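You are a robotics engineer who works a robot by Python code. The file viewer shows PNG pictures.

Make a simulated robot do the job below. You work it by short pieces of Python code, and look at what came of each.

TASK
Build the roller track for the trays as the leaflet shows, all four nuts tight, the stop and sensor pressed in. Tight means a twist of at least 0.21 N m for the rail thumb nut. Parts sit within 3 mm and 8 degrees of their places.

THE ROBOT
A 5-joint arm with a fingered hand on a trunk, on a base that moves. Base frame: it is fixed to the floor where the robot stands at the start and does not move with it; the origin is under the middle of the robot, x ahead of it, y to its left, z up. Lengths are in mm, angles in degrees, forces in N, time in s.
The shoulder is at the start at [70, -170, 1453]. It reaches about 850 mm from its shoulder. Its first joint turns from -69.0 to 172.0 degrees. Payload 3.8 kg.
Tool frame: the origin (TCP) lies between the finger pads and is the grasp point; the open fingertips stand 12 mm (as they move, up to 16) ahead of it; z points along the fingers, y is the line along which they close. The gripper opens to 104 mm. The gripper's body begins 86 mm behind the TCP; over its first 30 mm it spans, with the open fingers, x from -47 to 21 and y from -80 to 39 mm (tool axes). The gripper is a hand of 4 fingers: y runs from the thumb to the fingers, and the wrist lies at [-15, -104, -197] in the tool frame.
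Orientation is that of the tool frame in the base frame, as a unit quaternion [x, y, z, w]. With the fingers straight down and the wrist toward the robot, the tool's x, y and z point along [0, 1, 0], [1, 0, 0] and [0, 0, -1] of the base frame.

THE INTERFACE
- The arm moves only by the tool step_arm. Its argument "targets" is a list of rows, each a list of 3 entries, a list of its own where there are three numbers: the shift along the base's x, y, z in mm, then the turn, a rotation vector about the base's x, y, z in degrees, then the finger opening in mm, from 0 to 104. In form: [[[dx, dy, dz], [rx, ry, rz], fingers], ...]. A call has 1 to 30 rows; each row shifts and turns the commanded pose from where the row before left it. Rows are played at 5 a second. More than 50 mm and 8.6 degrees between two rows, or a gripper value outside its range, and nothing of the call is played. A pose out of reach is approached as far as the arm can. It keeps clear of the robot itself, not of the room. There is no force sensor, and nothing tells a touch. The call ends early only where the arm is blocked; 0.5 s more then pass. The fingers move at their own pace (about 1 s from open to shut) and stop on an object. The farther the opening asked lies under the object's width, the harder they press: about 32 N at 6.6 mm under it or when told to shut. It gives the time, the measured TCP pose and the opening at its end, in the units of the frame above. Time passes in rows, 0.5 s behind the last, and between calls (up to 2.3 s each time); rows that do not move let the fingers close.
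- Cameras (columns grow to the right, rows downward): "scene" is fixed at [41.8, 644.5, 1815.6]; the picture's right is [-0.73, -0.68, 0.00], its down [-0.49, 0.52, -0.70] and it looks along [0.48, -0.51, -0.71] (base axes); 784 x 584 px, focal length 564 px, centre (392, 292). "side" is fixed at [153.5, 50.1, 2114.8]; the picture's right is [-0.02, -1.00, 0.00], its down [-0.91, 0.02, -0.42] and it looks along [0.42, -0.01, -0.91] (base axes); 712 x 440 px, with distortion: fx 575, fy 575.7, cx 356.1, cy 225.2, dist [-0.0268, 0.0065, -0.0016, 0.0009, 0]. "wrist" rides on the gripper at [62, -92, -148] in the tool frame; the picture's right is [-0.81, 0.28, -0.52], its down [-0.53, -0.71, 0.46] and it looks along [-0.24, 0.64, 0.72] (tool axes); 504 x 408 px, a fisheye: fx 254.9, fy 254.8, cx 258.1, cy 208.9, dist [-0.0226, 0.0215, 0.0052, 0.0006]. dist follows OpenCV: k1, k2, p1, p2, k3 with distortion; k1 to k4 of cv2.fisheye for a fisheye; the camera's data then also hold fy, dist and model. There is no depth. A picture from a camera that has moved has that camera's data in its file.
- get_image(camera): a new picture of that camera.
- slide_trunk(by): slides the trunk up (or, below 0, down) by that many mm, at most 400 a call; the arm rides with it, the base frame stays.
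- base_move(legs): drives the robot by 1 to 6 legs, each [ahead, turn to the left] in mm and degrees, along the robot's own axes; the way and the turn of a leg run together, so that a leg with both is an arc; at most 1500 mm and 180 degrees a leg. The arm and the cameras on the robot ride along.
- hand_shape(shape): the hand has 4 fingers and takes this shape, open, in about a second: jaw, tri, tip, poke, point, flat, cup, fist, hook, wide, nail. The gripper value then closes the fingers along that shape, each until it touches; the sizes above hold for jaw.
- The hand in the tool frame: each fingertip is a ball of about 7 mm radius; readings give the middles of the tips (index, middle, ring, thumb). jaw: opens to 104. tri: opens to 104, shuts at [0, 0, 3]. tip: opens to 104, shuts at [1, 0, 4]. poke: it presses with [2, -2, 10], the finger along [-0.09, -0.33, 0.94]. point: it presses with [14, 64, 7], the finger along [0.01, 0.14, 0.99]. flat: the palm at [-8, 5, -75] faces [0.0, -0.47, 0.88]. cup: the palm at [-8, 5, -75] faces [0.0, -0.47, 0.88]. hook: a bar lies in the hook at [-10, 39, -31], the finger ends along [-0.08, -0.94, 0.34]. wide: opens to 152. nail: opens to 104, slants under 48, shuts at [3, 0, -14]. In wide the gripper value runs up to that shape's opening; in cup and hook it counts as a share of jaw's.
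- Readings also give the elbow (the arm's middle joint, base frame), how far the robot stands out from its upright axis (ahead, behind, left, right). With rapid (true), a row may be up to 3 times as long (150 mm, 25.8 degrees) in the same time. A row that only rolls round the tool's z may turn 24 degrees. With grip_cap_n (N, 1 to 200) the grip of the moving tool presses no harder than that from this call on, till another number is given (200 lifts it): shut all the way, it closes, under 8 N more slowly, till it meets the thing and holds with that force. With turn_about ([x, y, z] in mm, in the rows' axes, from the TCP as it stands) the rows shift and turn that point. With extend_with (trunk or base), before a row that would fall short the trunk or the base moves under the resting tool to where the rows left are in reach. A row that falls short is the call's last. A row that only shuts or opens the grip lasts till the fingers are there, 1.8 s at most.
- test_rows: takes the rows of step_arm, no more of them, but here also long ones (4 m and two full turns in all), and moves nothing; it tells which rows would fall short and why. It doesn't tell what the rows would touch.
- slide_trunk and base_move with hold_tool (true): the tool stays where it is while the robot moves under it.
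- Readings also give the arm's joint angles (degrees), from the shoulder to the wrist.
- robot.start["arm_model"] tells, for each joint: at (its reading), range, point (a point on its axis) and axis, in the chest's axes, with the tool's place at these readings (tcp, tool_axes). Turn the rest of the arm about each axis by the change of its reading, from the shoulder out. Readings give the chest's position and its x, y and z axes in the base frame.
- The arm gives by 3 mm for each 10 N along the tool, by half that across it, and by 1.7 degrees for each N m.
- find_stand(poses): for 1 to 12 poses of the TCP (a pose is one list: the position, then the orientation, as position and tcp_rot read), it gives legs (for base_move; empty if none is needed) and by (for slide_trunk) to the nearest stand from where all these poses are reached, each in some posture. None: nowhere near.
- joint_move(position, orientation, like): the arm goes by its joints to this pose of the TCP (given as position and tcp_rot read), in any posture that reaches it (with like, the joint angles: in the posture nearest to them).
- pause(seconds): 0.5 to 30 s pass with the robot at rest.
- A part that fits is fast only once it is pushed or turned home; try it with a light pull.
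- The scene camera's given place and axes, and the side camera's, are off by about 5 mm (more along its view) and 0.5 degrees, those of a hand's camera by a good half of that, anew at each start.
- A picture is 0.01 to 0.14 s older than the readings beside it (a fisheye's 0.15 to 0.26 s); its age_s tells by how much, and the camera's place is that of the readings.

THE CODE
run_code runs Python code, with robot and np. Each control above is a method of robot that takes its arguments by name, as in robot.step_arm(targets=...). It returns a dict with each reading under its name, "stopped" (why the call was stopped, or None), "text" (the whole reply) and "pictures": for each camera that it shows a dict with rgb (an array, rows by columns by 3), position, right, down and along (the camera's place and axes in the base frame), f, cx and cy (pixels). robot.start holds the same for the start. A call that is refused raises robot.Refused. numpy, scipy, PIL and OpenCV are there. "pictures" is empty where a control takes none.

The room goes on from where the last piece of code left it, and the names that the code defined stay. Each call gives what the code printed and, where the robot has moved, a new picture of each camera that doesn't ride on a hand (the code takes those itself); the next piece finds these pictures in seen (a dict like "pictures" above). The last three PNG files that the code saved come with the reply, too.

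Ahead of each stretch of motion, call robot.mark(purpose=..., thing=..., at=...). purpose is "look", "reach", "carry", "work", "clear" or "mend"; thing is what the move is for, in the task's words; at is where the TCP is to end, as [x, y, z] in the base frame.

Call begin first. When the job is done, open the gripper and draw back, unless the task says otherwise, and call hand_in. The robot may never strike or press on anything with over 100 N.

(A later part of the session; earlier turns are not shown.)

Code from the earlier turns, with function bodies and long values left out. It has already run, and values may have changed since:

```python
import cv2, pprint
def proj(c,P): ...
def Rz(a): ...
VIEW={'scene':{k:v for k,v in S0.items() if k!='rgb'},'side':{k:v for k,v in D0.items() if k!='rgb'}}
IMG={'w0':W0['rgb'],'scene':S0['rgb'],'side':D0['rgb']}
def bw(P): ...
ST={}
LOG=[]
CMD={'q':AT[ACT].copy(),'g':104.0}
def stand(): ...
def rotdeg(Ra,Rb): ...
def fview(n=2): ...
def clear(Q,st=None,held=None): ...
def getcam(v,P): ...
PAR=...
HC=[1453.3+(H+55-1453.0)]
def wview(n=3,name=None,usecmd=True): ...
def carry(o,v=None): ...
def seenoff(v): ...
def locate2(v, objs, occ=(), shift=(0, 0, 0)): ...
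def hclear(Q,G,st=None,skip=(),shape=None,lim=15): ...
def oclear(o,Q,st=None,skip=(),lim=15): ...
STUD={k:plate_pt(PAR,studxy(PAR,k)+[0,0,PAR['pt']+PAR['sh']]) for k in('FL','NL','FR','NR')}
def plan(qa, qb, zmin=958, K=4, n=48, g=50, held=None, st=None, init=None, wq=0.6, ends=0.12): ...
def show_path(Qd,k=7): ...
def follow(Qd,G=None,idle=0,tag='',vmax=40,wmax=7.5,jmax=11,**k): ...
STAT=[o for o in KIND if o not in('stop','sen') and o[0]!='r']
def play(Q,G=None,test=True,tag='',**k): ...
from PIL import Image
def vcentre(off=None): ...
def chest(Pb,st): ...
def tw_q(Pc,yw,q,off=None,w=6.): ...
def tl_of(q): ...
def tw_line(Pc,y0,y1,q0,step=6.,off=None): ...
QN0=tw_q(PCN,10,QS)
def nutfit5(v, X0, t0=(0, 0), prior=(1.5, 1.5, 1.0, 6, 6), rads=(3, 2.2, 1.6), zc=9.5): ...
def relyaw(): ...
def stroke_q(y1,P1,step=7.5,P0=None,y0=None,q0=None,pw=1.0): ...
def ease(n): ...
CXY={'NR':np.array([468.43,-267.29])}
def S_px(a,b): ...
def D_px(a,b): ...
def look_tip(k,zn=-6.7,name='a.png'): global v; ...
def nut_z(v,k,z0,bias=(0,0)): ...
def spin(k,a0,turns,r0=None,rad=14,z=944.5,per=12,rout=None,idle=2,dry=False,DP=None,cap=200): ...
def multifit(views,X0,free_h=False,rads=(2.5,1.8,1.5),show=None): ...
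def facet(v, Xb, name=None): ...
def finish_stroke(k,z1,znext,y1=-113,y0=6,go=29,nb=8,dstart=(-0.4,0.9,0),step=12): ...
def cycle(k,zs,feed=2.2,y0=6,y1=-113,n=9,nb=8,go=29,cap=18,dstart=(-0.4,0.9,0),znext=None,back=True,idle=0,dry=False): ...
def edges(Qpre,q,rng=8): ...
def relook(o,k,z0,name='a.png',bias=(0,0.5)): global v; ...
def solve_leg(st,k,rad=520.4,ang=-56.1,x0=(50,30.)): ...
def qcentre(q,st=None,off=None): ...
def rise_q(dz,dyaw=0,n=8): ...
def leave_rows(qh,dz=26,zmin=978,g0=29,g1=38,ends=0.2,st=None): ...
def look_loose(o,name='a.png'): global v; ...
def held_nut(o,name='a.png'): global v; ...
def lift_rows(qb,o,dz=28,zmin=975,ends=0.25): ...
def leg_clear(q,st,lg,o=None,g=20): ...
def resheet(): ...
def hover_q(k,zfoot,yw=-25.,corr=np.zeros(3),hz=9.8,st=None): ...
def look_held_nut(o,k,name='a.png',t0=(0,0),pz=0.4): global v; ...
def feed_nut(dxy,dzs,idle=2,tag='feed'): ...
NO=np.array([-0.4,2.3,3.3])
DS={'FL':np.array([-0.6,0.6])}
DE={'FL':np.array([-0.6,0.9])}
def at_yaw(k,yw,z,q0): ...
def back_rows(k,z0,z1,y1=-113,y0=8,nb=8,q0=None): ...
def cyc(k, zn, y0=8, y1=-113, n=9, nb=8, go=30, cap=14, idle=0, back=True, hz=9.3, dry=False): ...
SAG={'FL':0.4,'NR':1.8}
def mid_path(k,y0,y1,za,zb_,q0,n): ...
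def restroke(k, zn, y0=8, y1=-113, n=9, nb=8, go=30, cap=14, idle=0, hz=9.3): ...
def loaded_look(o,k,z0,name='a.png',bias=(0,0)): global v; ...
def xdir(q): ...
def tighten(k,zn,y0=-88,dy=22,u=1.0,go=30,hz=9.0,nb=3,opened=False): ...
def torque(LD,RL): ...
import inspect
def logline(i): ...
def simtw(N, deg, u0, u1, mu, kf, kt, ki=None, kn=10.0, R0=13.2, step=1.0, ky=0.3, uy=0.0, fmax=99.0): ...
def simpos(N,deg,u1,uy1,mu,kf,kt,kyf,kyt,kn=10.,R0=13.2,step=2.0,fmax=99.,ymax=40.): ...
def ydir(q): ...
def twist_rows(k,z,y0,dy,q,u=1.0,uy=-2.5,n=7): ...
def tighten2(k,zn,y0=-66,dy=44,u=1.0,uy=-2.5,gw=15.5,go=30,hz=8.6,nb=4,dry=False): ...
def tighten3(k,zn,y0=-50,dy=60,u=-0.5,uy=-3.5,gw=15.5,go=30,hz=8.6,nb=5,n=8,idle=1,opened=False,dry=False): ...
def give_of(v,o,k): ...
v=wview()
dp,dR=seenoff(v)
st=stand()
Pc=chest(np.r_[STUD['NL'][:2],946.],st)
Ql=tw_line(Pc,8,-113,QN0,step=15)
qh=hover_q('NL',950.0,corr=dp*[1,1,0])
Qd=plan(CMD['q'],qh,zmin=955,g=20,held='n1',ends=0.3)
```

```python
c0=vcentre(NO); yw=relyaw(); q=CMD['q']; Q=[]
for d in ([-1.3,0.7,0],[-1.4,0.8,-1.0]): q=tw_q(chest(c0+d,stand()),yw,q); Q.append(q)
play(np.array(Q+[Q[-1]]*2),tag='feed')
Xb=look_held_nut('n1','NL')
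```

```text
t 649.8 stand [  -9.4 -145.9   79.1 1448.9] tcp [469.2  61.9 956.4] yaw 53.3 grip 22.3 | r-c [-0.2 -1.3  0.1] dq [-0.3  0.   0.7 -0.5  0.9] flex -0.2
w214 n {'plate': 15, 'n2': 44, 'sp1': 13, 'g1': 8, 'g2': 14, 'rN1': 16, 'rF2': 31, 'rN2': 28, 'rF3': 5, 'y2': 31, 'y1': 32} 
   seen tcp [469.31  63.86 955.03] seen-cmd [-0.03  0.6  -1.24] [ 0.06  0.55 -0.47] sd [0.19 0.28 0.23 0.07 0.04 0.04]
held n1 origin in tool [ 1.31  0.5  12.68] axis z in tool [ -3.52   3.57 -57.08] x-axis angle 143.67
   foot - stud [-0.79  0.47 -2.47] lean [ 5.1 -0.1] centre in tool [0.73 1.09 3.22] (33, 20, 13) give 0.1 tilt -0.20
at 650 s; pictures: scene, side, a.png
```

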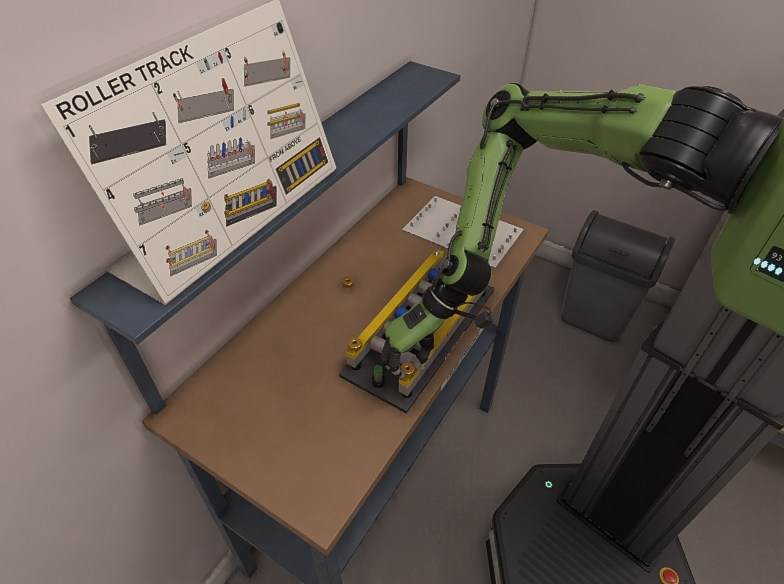

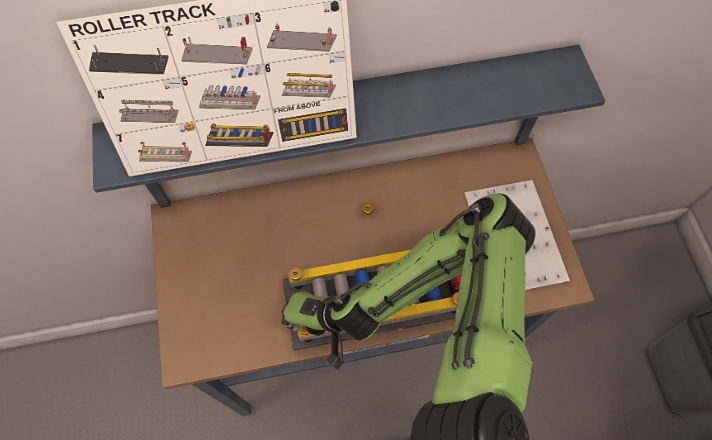

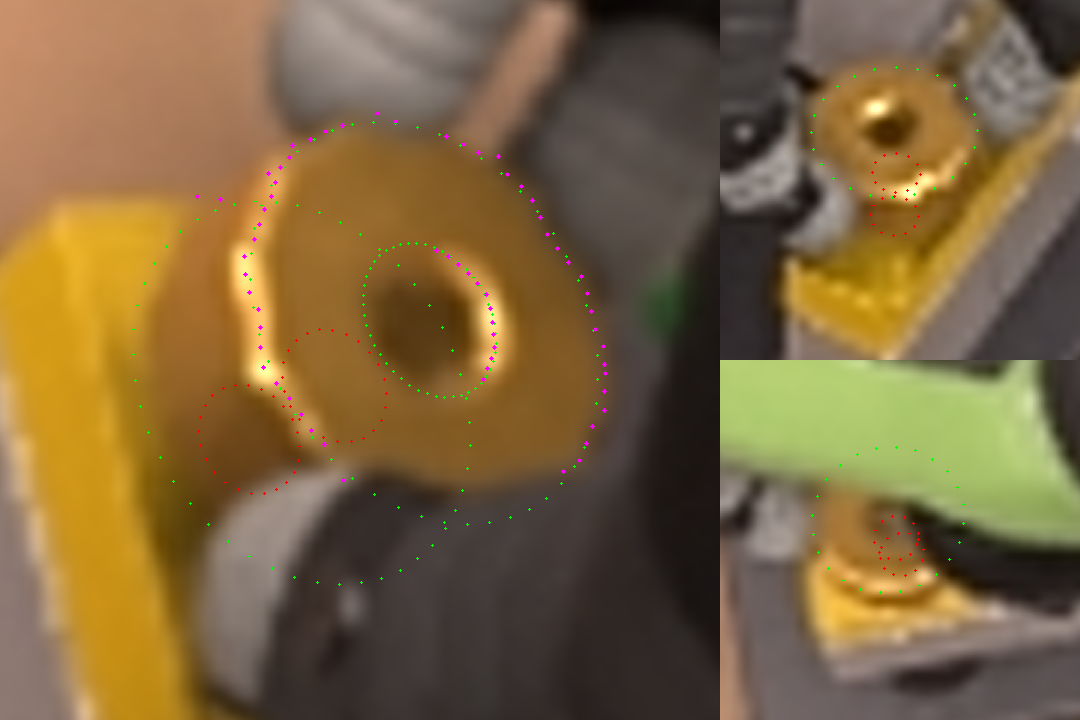

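```python
c0=vcentre(NO); yw=relyaw(); q=CMD['q']; Q=[]
for d in ([-1.0,0.2,-0.3],[-1.0,0.2,-1.8],[-1.0,0.2,-3.6]): q=tw_q(chest(c0+d,stand()),yw,q); Q.append(q)
play(np.array(Q+[Q[-1]]*2),tag='feed')
Xb=look_held_nut('n1','NL')
```

```text
t 650.9 stand [  -9.7 -146.    79.1 1448.9] tcp [468.6  63.6 953.3] yaw 53.5 grip 21.8 | r-c [0.2 0.1 0.6] dq [ 0.  -0.2  0.9 -0.9  0.5] flex 0.3
w215 n {'plate': 15, 'n2': 44, 'sp1': 14, 'g1': 8, 'g2': 14, 'rN1': 15, 'rF2': 32, 'rN2': 28, 'rF3': 3, 'y2': 31, 'y1': 28} 
   seen tcp [468.56  64.45 952.75] seen-cmd [0.22 1.   0.09] [ 0.18  0.3  -0.46] sd [0.19 0.28 0.23 0.07 0.05 0.04]
held n1 origin in tool [ 0.17  0.14 12.68] axis z in tool [  0.68   2.59 -57.24] x-axis angle 143.63
   foot - stud [-0.76  0.15 -4.76] lean [0.8 1.4] centre in tool [0.28 0.57 3.19] (30, 19, 13) give 0.6 tilt 0.30
at 651 s; pictures: scene, side, a.png
```

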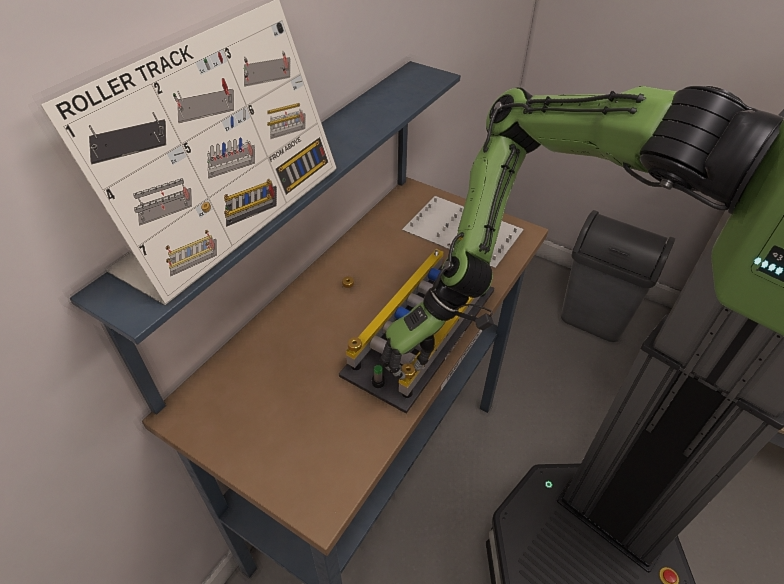

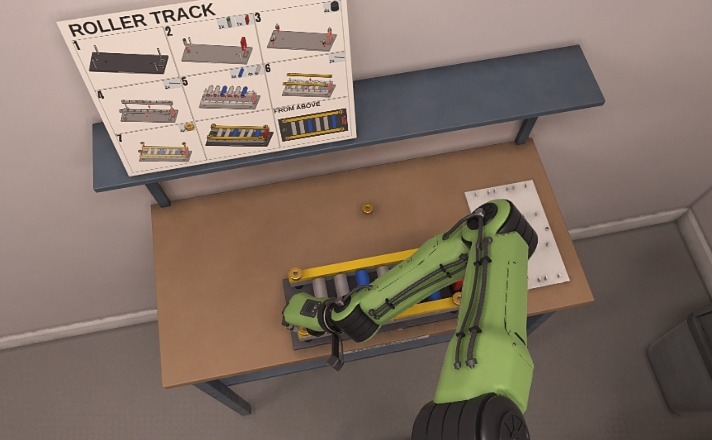

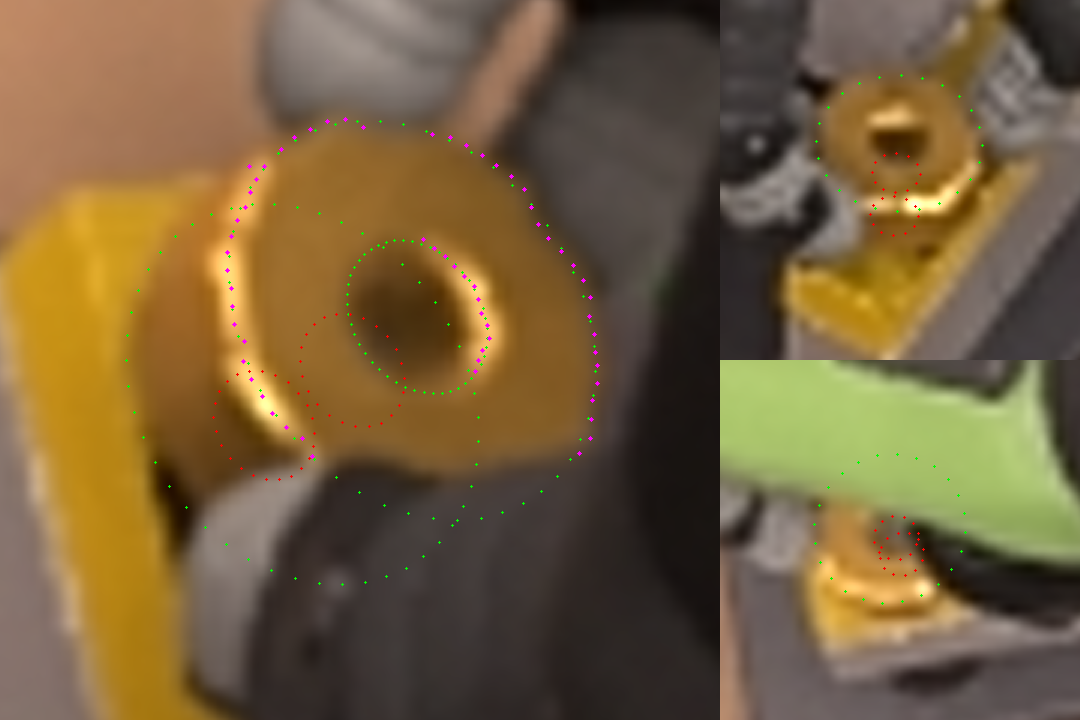

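```python
k='NL'; c0=vcentre(NO); print(c0-STUD[k])
Rr=Rz(21.8)[:2,:2]; CXY[k]=c0[:2]-0.4*ydir(CMD['q'])[:2]; DS[k]=Rr@DS['FL']; DE[k]=Rr@DE['FL']; SAG[k]=0.4
Q=stroke_q(-113,np.r_[CXY[k]+DE[k],c0[2]-0.9],step=8)
print([round(float(tl_of(q)),1) for q in Q],hclear(Q,20,skip=('n1','st'+k),lim=10))
robot.mark(purpose='work',thing='rail thumb nut',at=bw(np.r_[STUD[k][:2],951.]).round(1).tolist())
play(np.vstack([Q,Q[-1],Q[-1]]),tag='first stroke')
logline(len(LOG)-1)
Xb=look_held_nut('n1','NL')
```

```text
[0.73 0.37 4.56]
[1.4, 1.4, 1.3, 0.9, 0.4, 0.1, 0.6, 1.0, 1.2, 1.2, 1.0, 0.6] {'y1': 7.4}
t 653.9 stand [  -9.9 -146.2   79.1 1448.9] tcp [467.2  64.5 953.8] yaw -34.7 grip 22.3 | r-c [-0.  -2.5  2. ] dq [-0.1 -0.3  0.8 -0.9  0.9] flex 0.7
366 first stroke t654 yaw-113.0 dyaw-0.80 dp [-1.8  1.4 -2. ] w 22.3 [9.2, 16.5] [-8.7, 17.1] [-0.9, -17.7] dq5 0.9
w216 n {'sock': 27, 'scL': 4, 'n2': 37, 'sen': 33, 'sp1': 9, 'sp2': 13, 'g1': 16, 'g2': 12, 'rN1': 14, 'y2': 29, 'y1': 11, 'n3': 42} 
   seen tcp [468.46  66.83 952.64] seen-cmd [ 1.21 -0.19  0.82] [ 0.38  0.   -0.62] sd [0.28 0.28 0.24 0.06 0.06 0.06]
held n1 origin in tool [-0.5   1.65 12.62] axis z in tool [  0.89  -1.05 -57.28] x-axis angle 55.45
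   foot - stud [ 0.12  0.87 -4.84] lean [0.1 0.7] centre in tool [-0.35  1.47  3.13] (33, 9, 14) give 2.0 tilt 0.70
at 654 s; pictures: scene, side, a.png
```

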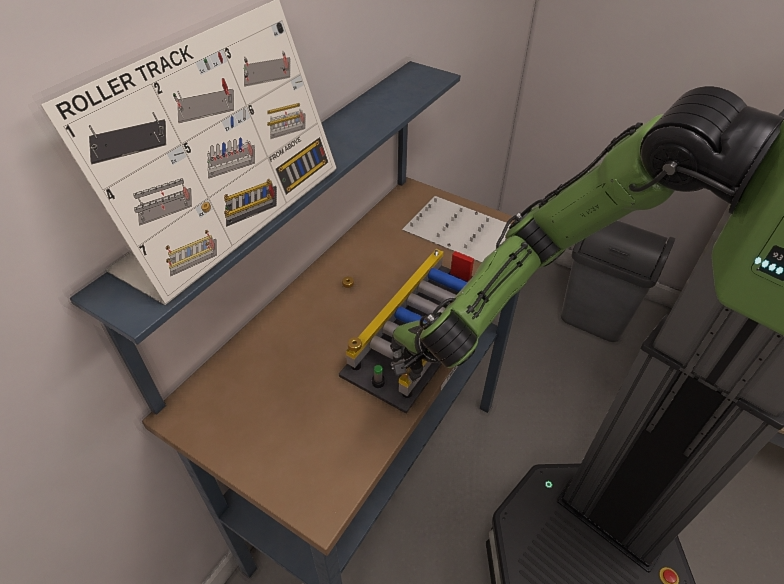

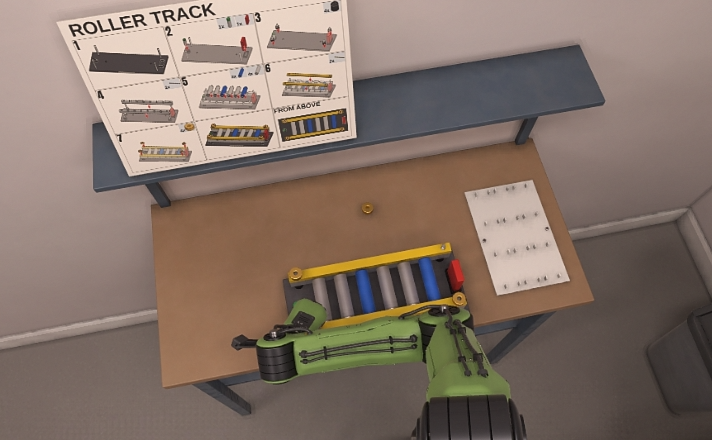

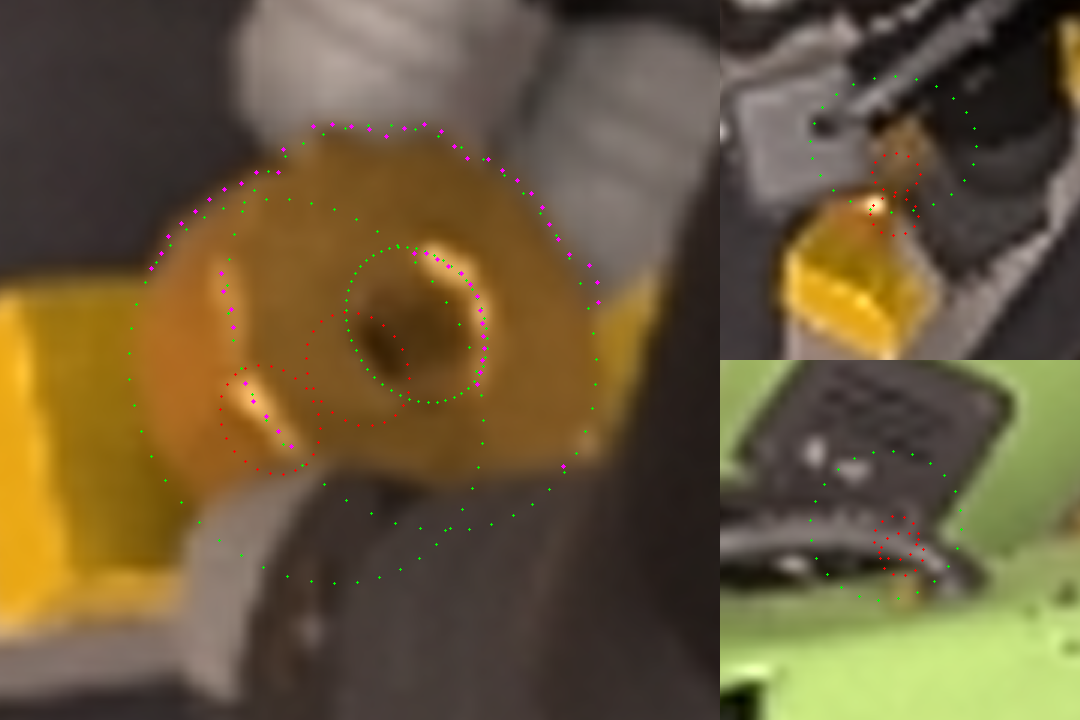

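```python
HZ=10.5; z=STUD[k][2]-5.1+HZ
qo=at_yaw(k,-113.3,vcentre(NO)[2]+0.9,CMD['q']); Qr=mid_path(k,-113,8,vcentre(NO)[2]+0.9,z,qo,8); Q=np.vstack([qo,Qr,Qr[-1],Qr[-1]])
print(hclear(Q,30,skip=('n1','st'+k),lim=10))
play(Q,np.full(len(Q),30.),tag='back',rapid=True,grip_cap_n=14); logline(len(LOG)-1)
Xb=relook('n1',k,-5.1,bias=(0,0.5)); print(seenoff(v)[0])
```

```text
{'y1': 8.2}
t 656.3 stand [ -10.  -146.    79.1 1448.9] tcp [468.3  63.1 954.3] yaw 86.7 grip 30.0 | r-c [0.3 0.5 0.4] dq [-0.1 -0.1  0.8 -0.8  0.5] flex -0.2
367 back         t656 yaw   8.0 dyaw-0.39 dp [-0.5  0.3 -0.4] w 30.0 [8.8, 22.3] [-7.5, 21.5] [0.2, -23.0] dq5 0.5
w217 n {'sp1': 10, 'sp2': 5, 'g1': 9, 'g2': 13, 'rN1': 31, 'rF2': 17, 'y2': 22, 'y1': 28, 'n3': 39} 
   seen tcp [469.05  63.69 952.27] seen-cmd [ 1.12  1.04 -1.61] [-0.08  0.16 -0.15] sd [0.31 0.39 0.25 0.11 0.07 0.06]
   nut [-0.17  0.63 -5.57] facet (14.6, 0.18, 50) centre in tool [0.02 1.62 3.54] tips [[8.8, 22.3, 4.5], [-7.5, 21.5, 4.5], [0.2, -23.0, 3.5]]
[ 1.12  1.04 -1.61]
at 656 s; pictures: scene, side, a.png
```

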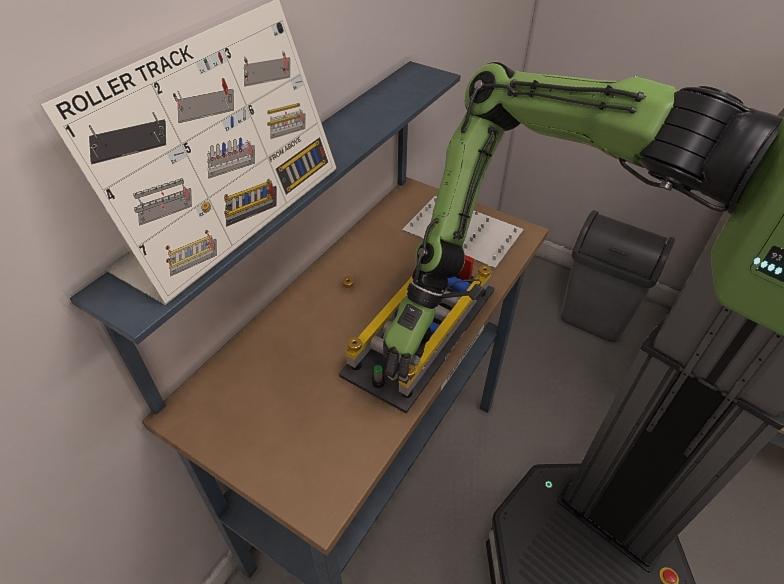

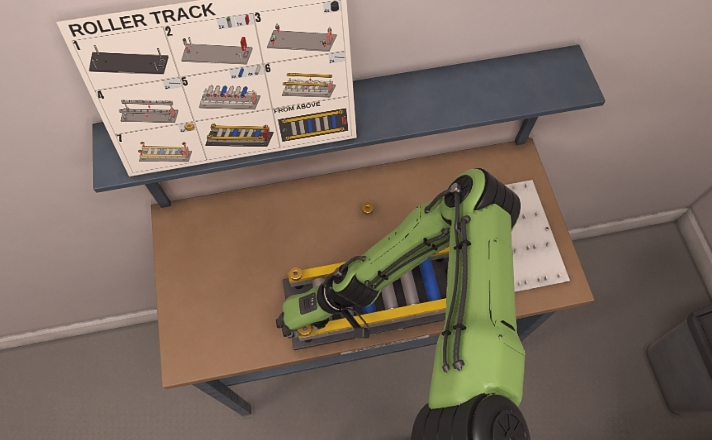

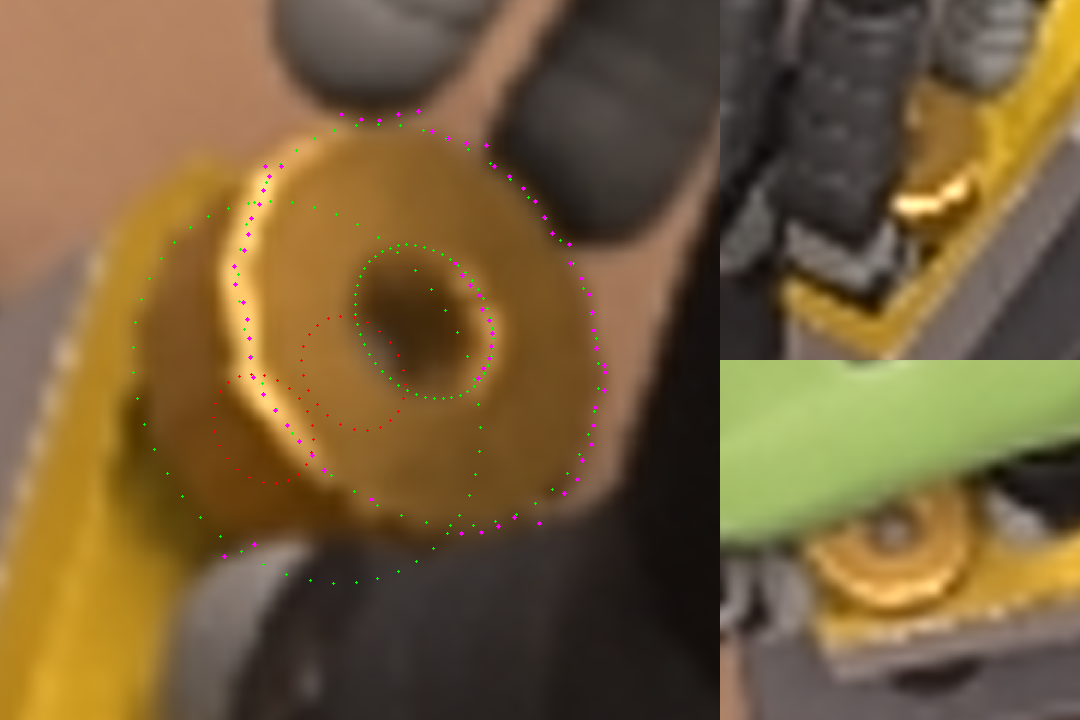

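```python
zn=-5.2
for i in range(4):
    cyc(k,zn,hz=HZ,idle=2 if i==3 else 0); zn-=0.42; logline(len(LOG)-1)
Xb=relook('n1',k,zn,bias=(0,0.5))
```

```text
t 660.6 stand [ -10.  -146.    79.1 1448.9] tcp [468.6  63.1 954.2] yaw 86.8 grip 29.6 | r-c [0.6 0.4 0.8] dq [-0.1  0.2  0.8 -0.7  0.7] flex -0.0
368 stroke       t661 yaw   8.0 dyaw-0.27 dp [-0.6  0.5 -0.8] w 29.6 [8.8, 22.3] [-8.9, 21.9] [0.2, -23.0] dq5 0.7
t 665.2 stand [  -9.9 -146.1   79.1 1448.9] tcp [466.7  62.7 953. ] yaw 86.9 grip 30.7 | r-c [-1.3  0.1  0.1] dq [-0.1 -0.1  0.8 -0.7  0.3] flex 0.0
369 stroke       t665 yaw   8.0 dyaw-0.16 dp [ 1.4  0.1 -0.1] w 30.7 [8.8, 22.3] [-8.8, 21.7] [0.2, -23.0] dq5 0.3
t 669.6 stand [  -9.9 -146.1   79.1 1448.9] tcp [468.5  62.7 952.3] yaw 86.4 grip 32.3 | r-c [ 0.6  0.1 -0.2] dq [-0.1 -0.2  0.9 -0.8  0.7] flex 0.2
370 stroke       t670 yaw   8.0 dyaw-0.61 dp [-0.6  0.1  0.2] w 32.3 [7.8, 21.9] [-8.8, 21.7] [0.2, -23.0] dq5 0.7
t 674.1 stand [  -9.9 -146.1   79.1 1448.9] tcp [467.7  62.6 951.7] yaw 86.7 grip 31.9 | r-c [-0.2  0.  -0.4] dq [-0.2  0.1  0.9 -0.6  0.8] flex -0.1
371 stroke       t674 yaw   8.0 dyaw-0.37 dp [0.3 0.  0.4] w 31.9 [9.3, 22.3] [-8.8, 21.7] [0.4, -23.4] dq5 0.8
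w218 n {'sp1': 11, 'sp2': 3, 'g1': 8, 'g2': 13, 'rN1': 28, 'rF2': 18, 'y2': 22, 'y1': 28, 'n3': 35} 
   seen tcp [468.4  62.8 949.5] seen-cmd [ 0.48  0.19 -2.6 ] [ 0.04  0.12 -0.64] sd [0.31 0.41 0.25 0.11 0.07 0.07]
   nut [-0.12  0.67 -8.09] facet (22.6, 0.16, 53) centre in tool [-0.6   2.55  3.35] tips [[9.3, 22.3, 4.4], [-8.8, 21.7, 4.1], [0.4, -23.4, 1.9]]
at 674 s; pictures: scene, side, a.png
```

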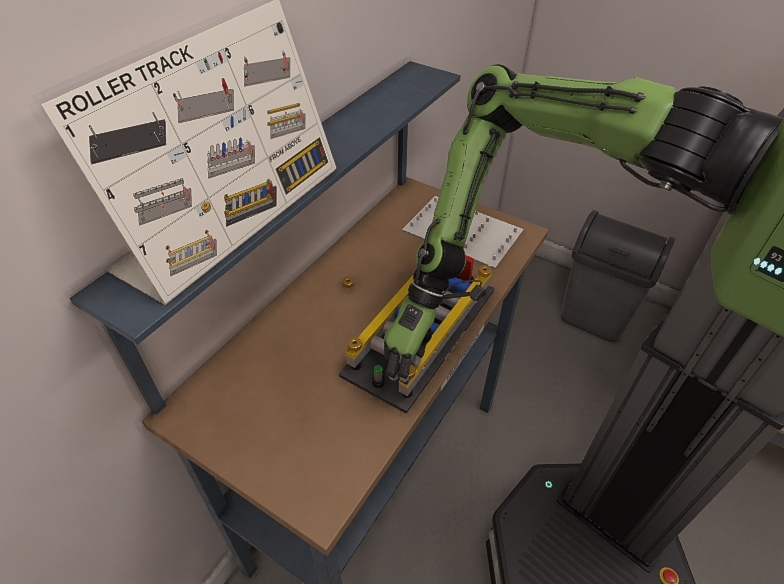

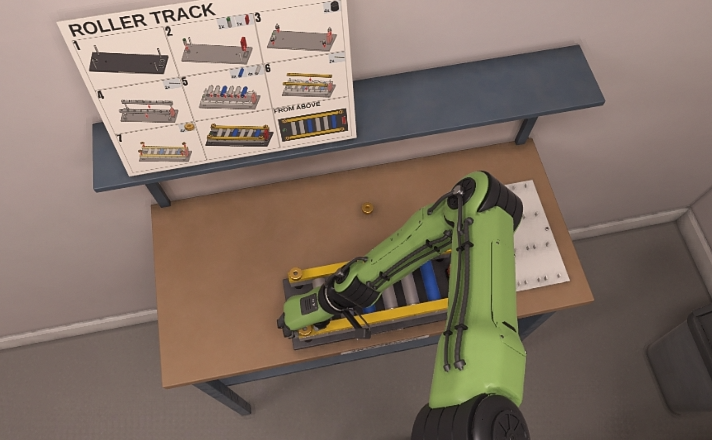

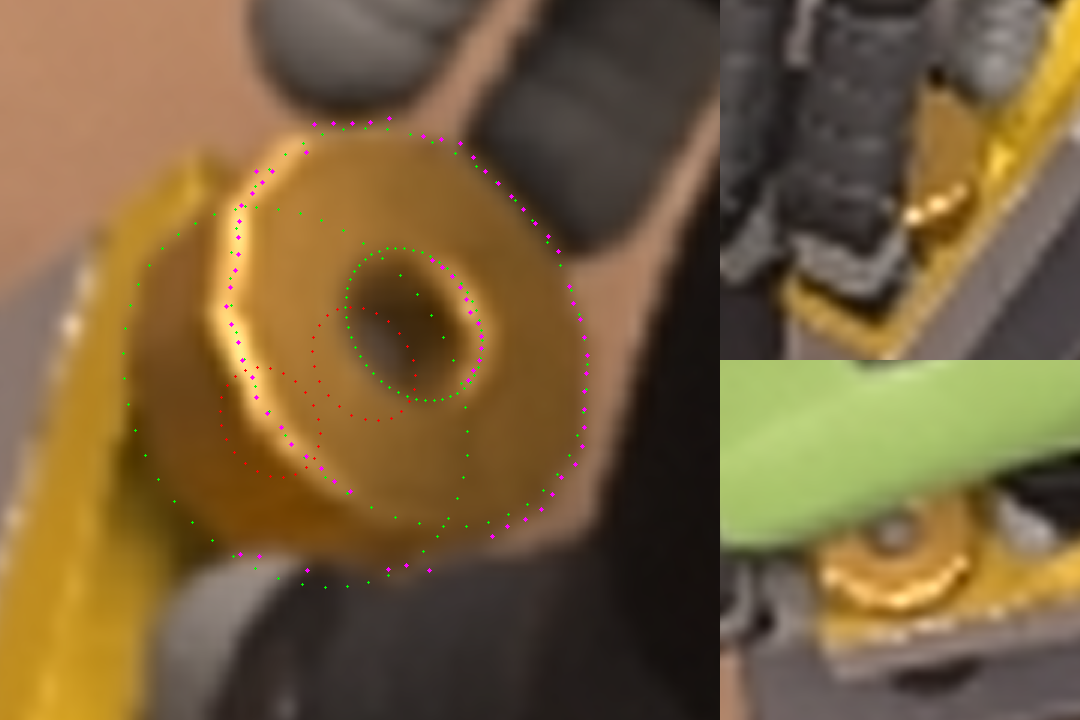

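```python
for i in range(4):
    cyc(k,zn,hz=HZ,idle=0,back=i<3); zn-=0.42; logline(len(LOG)-1)
print(zn)
```

```text
t 678.6 stand [  -9.9 -146.1   79.1 1448.9] tcp [467.6  62.1 951.1] yaw 86.8 grip 30.9 | r-c [-0.3 -0.5 -0.6] dq [-0.3  0.1  0.9 -0.5  0.7] flex -0.1
372 stroke       t679 yaw   8.0 dyaw-0.26 dp [ 0.3 -0.5  0.5] w 30.9 [9.3, 22.3] [-8.8, 21.7] [-0.3, -21.6] dq5 0.7
t 683.0 stand [  -9.9 -146.2   79.1 1448.9] tcp [468.6  62.8 950.3] yaw 86.6 grip 29.2 | r-c [ 0.7  0.2 -0.9] dq [ 0.1 -0.6  0.8 -0.7  0.1] flex -0.0
373 stroke       t683 yaw   8.0 dyaw-0.49 dp [-0.8  0.2  1. ] w 29.2 [8.7, 22.5] [-8.8, 21.7] [-0.5, -22.7] dq5 0.1
t 687.5 stand [  -9.9 -146.2   79.1 1448.9] tcp [467.6  63.2 951.3] yaw 86.8 grip 31.0 | r-c [-0.3  0.6  0.5] dq [-0.  -0.4  0.9 -0.5  0.4] flex 0.2
374 stroke       t688 yaw   8.0 dyaw-0.26 dp [ 0.4  0.6 -0.5] w 31.0 [9.3, 21.8] [-8.8, 21.7] [-0.5, -22.7] dq5 0.4
t 690.0 stand [  -9.9 -146.2   79.1 1448.9] tcp [468.4  65.8 949.2] yaw -34.6 grip 22.7 | r-c [ 1.1 -1.3 -0.2] dq [-0.3 -0.5  0.8 -0.5  0.9] flex -0.3
375 stroke       t690 yaw-113.0 dyaw-0.71 dp [-0.4  1.6  0.2] w 22.7 [8.9, 17.2] [-8.4, 18.0] [0.3, -18.6] dq5 0.9
-8.56
at 690 s; pictures: scene, side
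```

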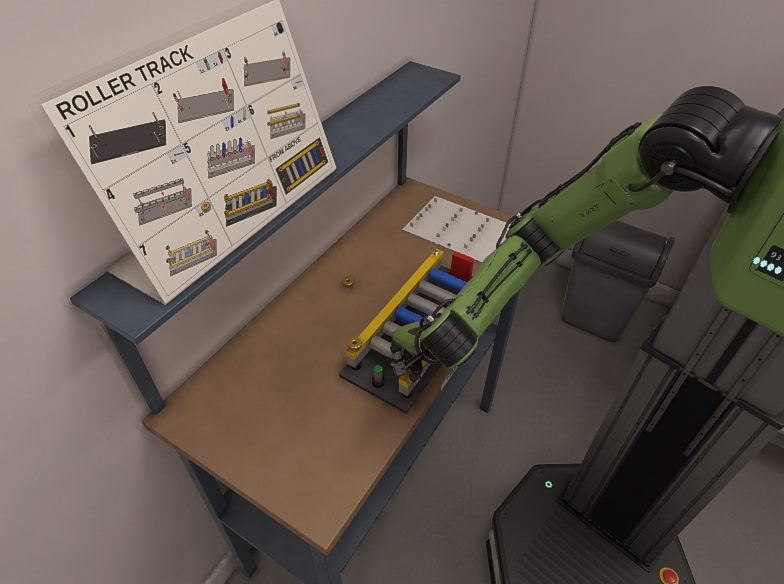

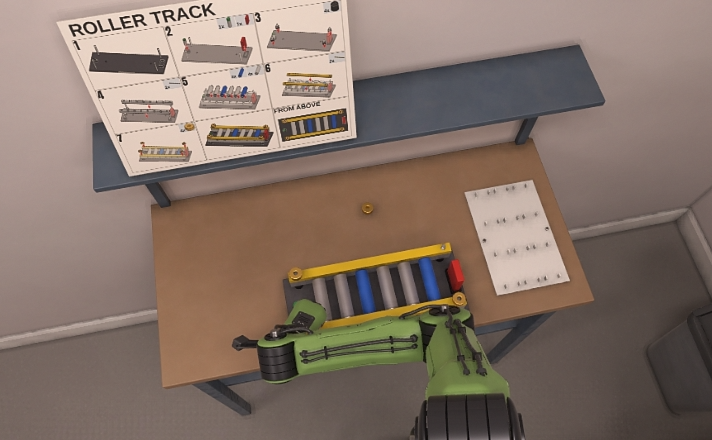

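```python
for i in range(3):
    tx=restroke(k,zn,hz=HZ); logline(len(LOG)-1); f=np.array(ST['fingertips']); s_=(f[0,0]+f[1,0])/2-f[3,0]; print('shear %.1f'%s_)
    if s_>1.9: break
    zn-=0.42
    if i==1: break
print(zn)
```

```text
t 695.0 stand [ -10.  -146.2   79.1 1448.9] tcp [467.5  67.6 949. ] yaw -34.8 grip 21.4 | r-c [ 0.2  0.5 -0. ] dq [-0.1 -0.4  0.9 -0.9  0.8] flex -0.2
   tips [[8.9, 16.9, 3.6], [-8.5, 19.1, 3.7], [-2.2, -17.7, 2.9]]
376 stroke       t695 yaw-113.0 dyaw-0.87 dp [ 0.6 -0.1  0. ] w 21.4 [8.9, 16.9] [-8.5, 19.1] [-2.2, -17.7] dq5 0.8
shear 2.4
-8.56
at 695 s; pictures: scene, side
```

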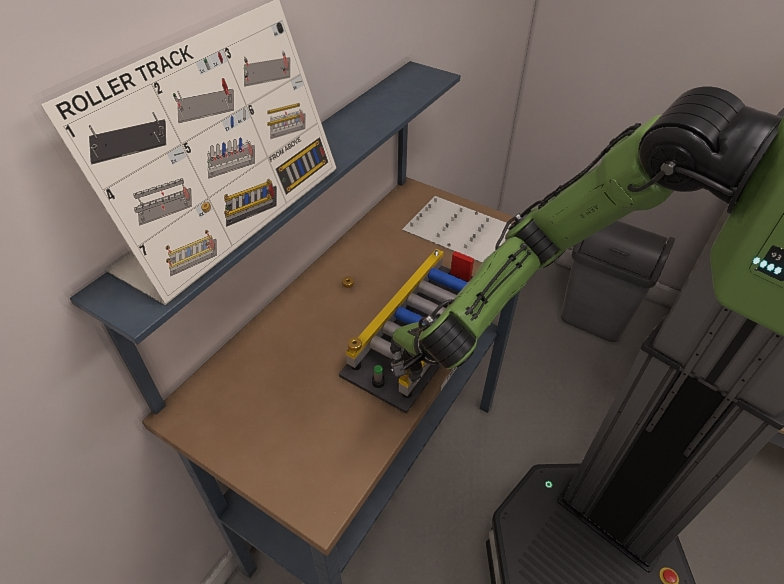

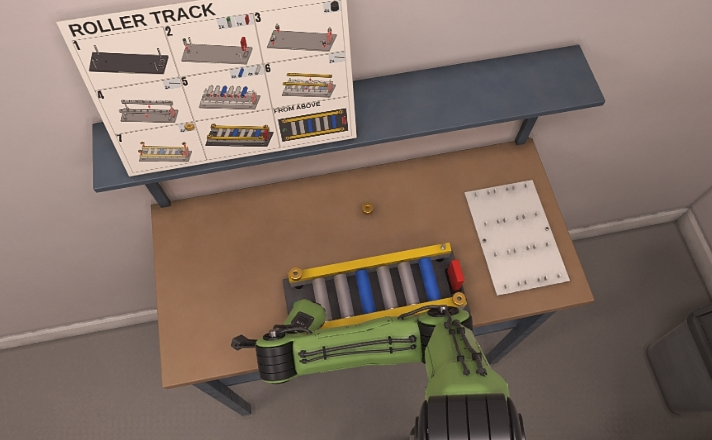

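```python
v0=wview()
tighten3(k,-8.9,y0=-62,dy=48,u=0.3,uy=-2.5,hz=9.9,nb=4,n=7,idle=1); logline(len(LOG)-1)
va=wview(); A_=loaded_look('n1',k,-8.9,bias=(0,0.5))
```

```text
{'y1': 4.4}
t 698.7 stand [  -9.9 -146.3   79.1 1448.9] tcp [467.6  67.8 949.1] yaw -31.5 grip 18.9 | r-c [ 2.4 -0.6  0.1] dq [-0.2 -0.2  0.7 -0.5  0.9] flex 0.4
   tips [[9.6, 16.0, 2.7], [-8.7, 18.3, 4.7], [-3.3, -16.7, 1.4]]
377 tighten      t699 yaw-110.0 dyaw-0.56 dp [ 0.7  2.3 -0.1] w 18.9 [9.6, 16.0] [-8.7, 18.3] [-3.3, -16.7] dq5 0.9
w221 n {'sock': 27, 'n2': 39, 'sen': 33, 'sp1': 8, 'sp2': 13, 'g1': 16, 'g2': 12, 'rN1': 11, 'y2': 24, 'y1': 11, 'n3': 41} 
   seen tcp [468.56  68.31 948.54] seen-cmd [ 3.29 -0.12 -0.5 ] [ 0.47  0.01 -0.53] sd [0.26 0.28 0.26 0.06 0.06 0.06]
   nut [ 0.03  0.54 -9.03] (19.8, 0.13, 34) centre in tool [-2.17  2.31  3.16]
at 699 s; pictures: scene, side, a.png
```

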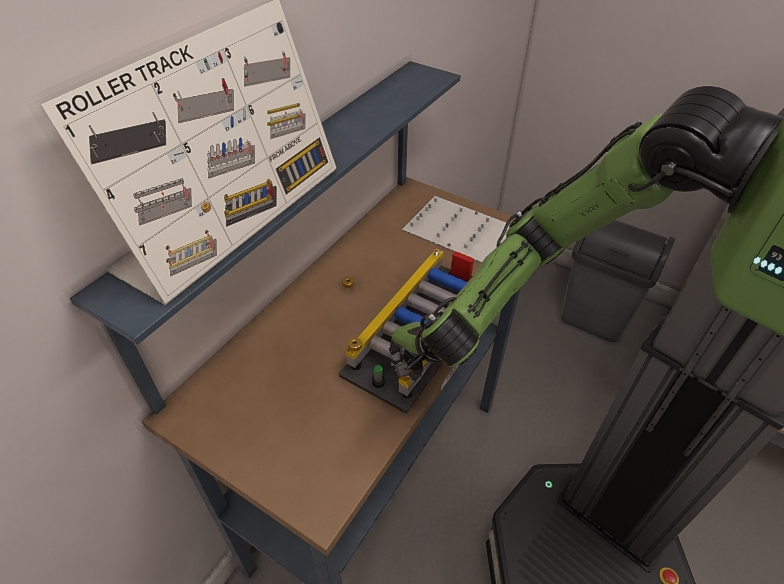

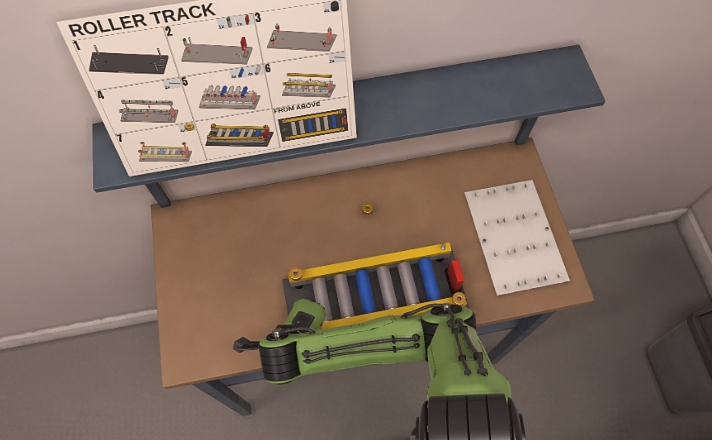

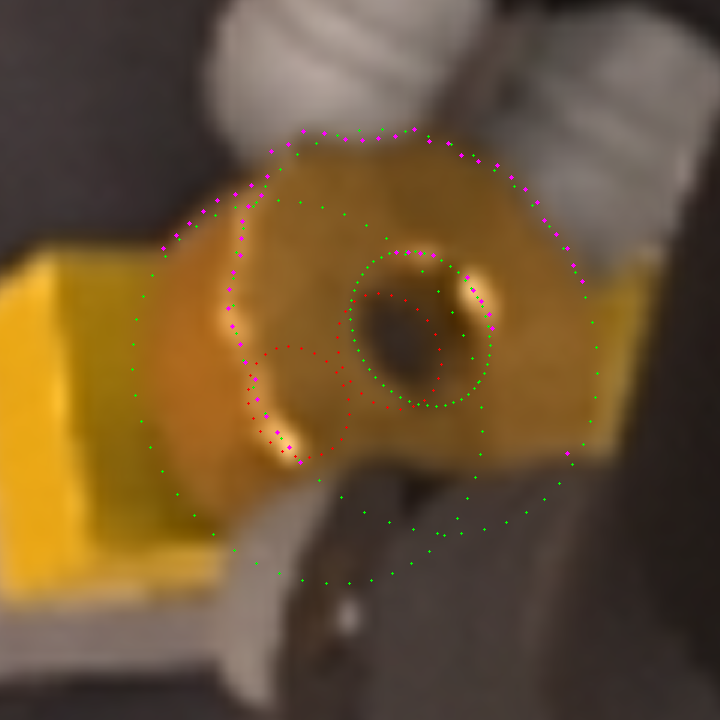

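```python
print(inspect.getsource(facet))
locate2(v0,STAT,occ=('n1',)); Xb0,Ra0,tl=nutfit5(v0,np.r_[STUD[k][:2]+[0,0.5],STUD[k][2]-8.9],prior=(0.4,0.4,2,0.5,0.5)); print((Xb0-STUD[k]).round(2),facet(v0,Xb0),rotdeg(seenoff(v0)[1],np.eye(3)),seenoff(v0)[0])
def topview(w,Xc,zt=13.9,half=18,sc=14):
    g=(np.arange(2*half*sc)+0.5)/sc-half; U,V_=np.meshgrid(g,g); P=np.c_[Xc[0]-V_.ravel(),Xc[1]-U.ravel(),np.full(U.size,Xc[2]+zt)]
    px=proj(getcam(w,PAR),P).astype(np.float32).reshape(len(g),len(g),2); im=np.asarray(VIEW[w]['rgb']) if 'rgb' in VIEW[w] else IMG[w]
    return cv2.remap(np.ascontiguousarray(im),px[...,0],px[...,1],cv2.INTER_CUBIC)
import cv2
Image.fromarray(np.hstack([topview(v0,Xb0),topview(v,A_[3])])).save('a.png')
```

```text
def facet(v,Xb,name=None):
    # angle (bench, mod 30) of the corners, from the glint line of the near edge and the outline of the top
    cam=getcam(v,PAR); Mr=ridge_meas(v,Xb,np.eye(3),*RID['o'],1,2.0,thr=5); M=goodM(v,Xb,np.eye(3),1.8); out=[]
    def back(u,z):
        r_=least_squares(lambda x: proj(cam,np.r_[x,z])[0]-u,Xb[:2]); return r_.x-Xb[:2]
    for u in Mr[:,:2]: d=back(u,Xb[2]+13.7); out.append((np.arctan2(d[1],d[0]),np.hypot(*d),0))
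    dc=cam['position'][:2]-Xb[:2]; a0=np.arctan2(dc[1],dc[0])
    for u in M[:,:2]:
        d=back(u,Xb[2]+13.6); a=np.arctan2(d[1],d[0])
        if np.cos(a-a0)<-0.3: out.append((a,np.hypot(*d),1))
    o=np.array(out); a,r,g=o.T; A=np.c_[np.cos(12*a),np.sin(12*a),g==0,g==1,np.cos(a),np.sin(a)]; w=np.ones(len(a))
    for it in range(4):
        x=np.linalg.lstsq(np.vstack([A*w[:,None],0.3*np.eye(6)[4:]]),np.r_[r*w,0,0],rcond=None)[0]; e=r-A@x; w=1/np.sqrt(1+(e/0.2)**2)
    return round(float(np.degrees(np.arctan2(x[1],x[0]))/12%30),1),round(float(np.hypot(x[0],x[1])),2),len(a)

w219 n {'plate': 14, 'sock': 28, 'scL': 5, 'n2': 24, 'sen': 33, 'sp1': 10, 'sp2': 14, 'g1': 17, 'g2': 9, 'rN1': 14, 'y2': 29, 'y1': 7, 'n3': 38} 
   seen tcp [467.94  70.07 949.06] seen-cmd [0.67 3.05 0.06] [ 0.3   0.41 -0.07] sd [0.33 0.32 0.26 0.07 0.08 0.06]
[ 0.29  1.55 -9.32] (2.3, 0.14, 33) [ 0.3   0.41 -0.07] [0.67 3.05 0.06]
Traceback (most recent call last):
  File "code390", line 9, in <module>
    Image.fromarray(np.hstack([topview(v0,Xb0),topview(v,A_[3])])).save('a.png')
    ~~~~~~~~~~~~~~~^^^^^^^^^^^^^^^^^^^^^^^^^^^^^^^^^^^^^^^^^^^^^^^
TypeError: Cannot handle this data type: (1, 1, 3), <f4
at 699 s; pictures: none, as the robot has not moved
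```

```python
def u8(a): return np.clip(a if a.max()>2 else a*255,0,255).astype(np.uint8)
Image.fromarray(u8(np.hstack([topview(v0,Xb0),topview(v,A_[3])]))).save('a.png')
```

```text
at 699 s; pictures: a.png
```

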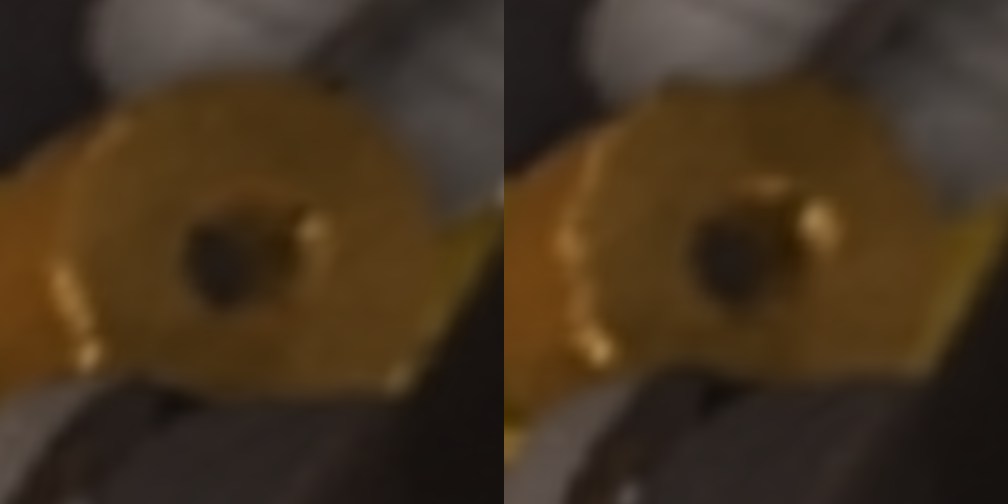

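```python
def more_twist(dy,n=3,idle=2,du=0.,duy=0.):
    st=stand(); c0=vcentre(NO); y0=relyaw(); q=CMD['q']; Q=[]
    # keep the turning axis on the nut: the side shift turns with the hand
    ax=np.r_[CXY[k]+DE[k],c0[2]]; off=c0-ax; 
    for t in np.arange(1,n+1)/n:
        P=ax+Rz(-dy*t)@off; q=tw_q(chest(P,st),y0-dy*t,q); q=tw_q(chest(P+(xdir(q)*du+ydir(q)*duy)*t,st),y0-dy*t,q); Q.append(q)
    print('tilt',[round(float(tl_of(q)),1) for q in Q],hclear(np.array(Q),20,skip=('n1','n2','n3','n4','st'+k),lim=6)); return np.array(Q+[q]*idle)
Q=more_twist(15)
```

```text
tilt [0.8, 0.3, 0.4] {'y1': 4.6}
at 699 s; pictures: none, as the robot has not moved
```

```python
vprev,Xprev=v,A_[3]
play(Q,tag='tighten'); logline(len(LOG)-1)
B_=loaded_look('n1',k,-9.0,bias=(0,0.5))
Image.fromarray(u8(np.hstack([topview(vprev,Xprev),topview(v,B_[3])]))).save('b.png')
```

```text
t 700.0 stand [  -9.9 -146.3   79.1 1448.9] tcp [469.1  67.  948.9] yaw -44.5 grip 19.4 | r-c [ 3.  -2.3 -0.1] dq [-1.   0.1  1.6  0.5 -0.5] flex 0.5
378 tighten      t700 yaw-125.0 dyaw 1.43 dp [0.6 3.7 0.1] w 19.4 [9.3, 16.0] [-8.4, 19.3] [-2.8, -16.5] dq5 -0.5
w222 n {'plate': 16, 'sock': 28, 'scL': 8, 'stFR': 7, 'n2': 42, 'sen': 32, 'sp1': 8, 'sp2': 15, 'g1': 17, 'g2': 9, 'rN1': 20, 'rF2': 4, 'y2': 44, 'y1': 12, 'n3': 40} 
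   seen tcp [468.51  68.66 948.8 ] seen-cmd [ 2.42 -0.66 -0.16] [0.59 0.12 1.31] sd [0.24 0.25 0.22 0.05 0.05 0.04]
   nut [-0.04  0.38 -8.81] (13.3, 0.24, 34) centre in tool [-2.    3.01  3.26]
at 700 s; pictures: scene, side, a.png, b.png
```

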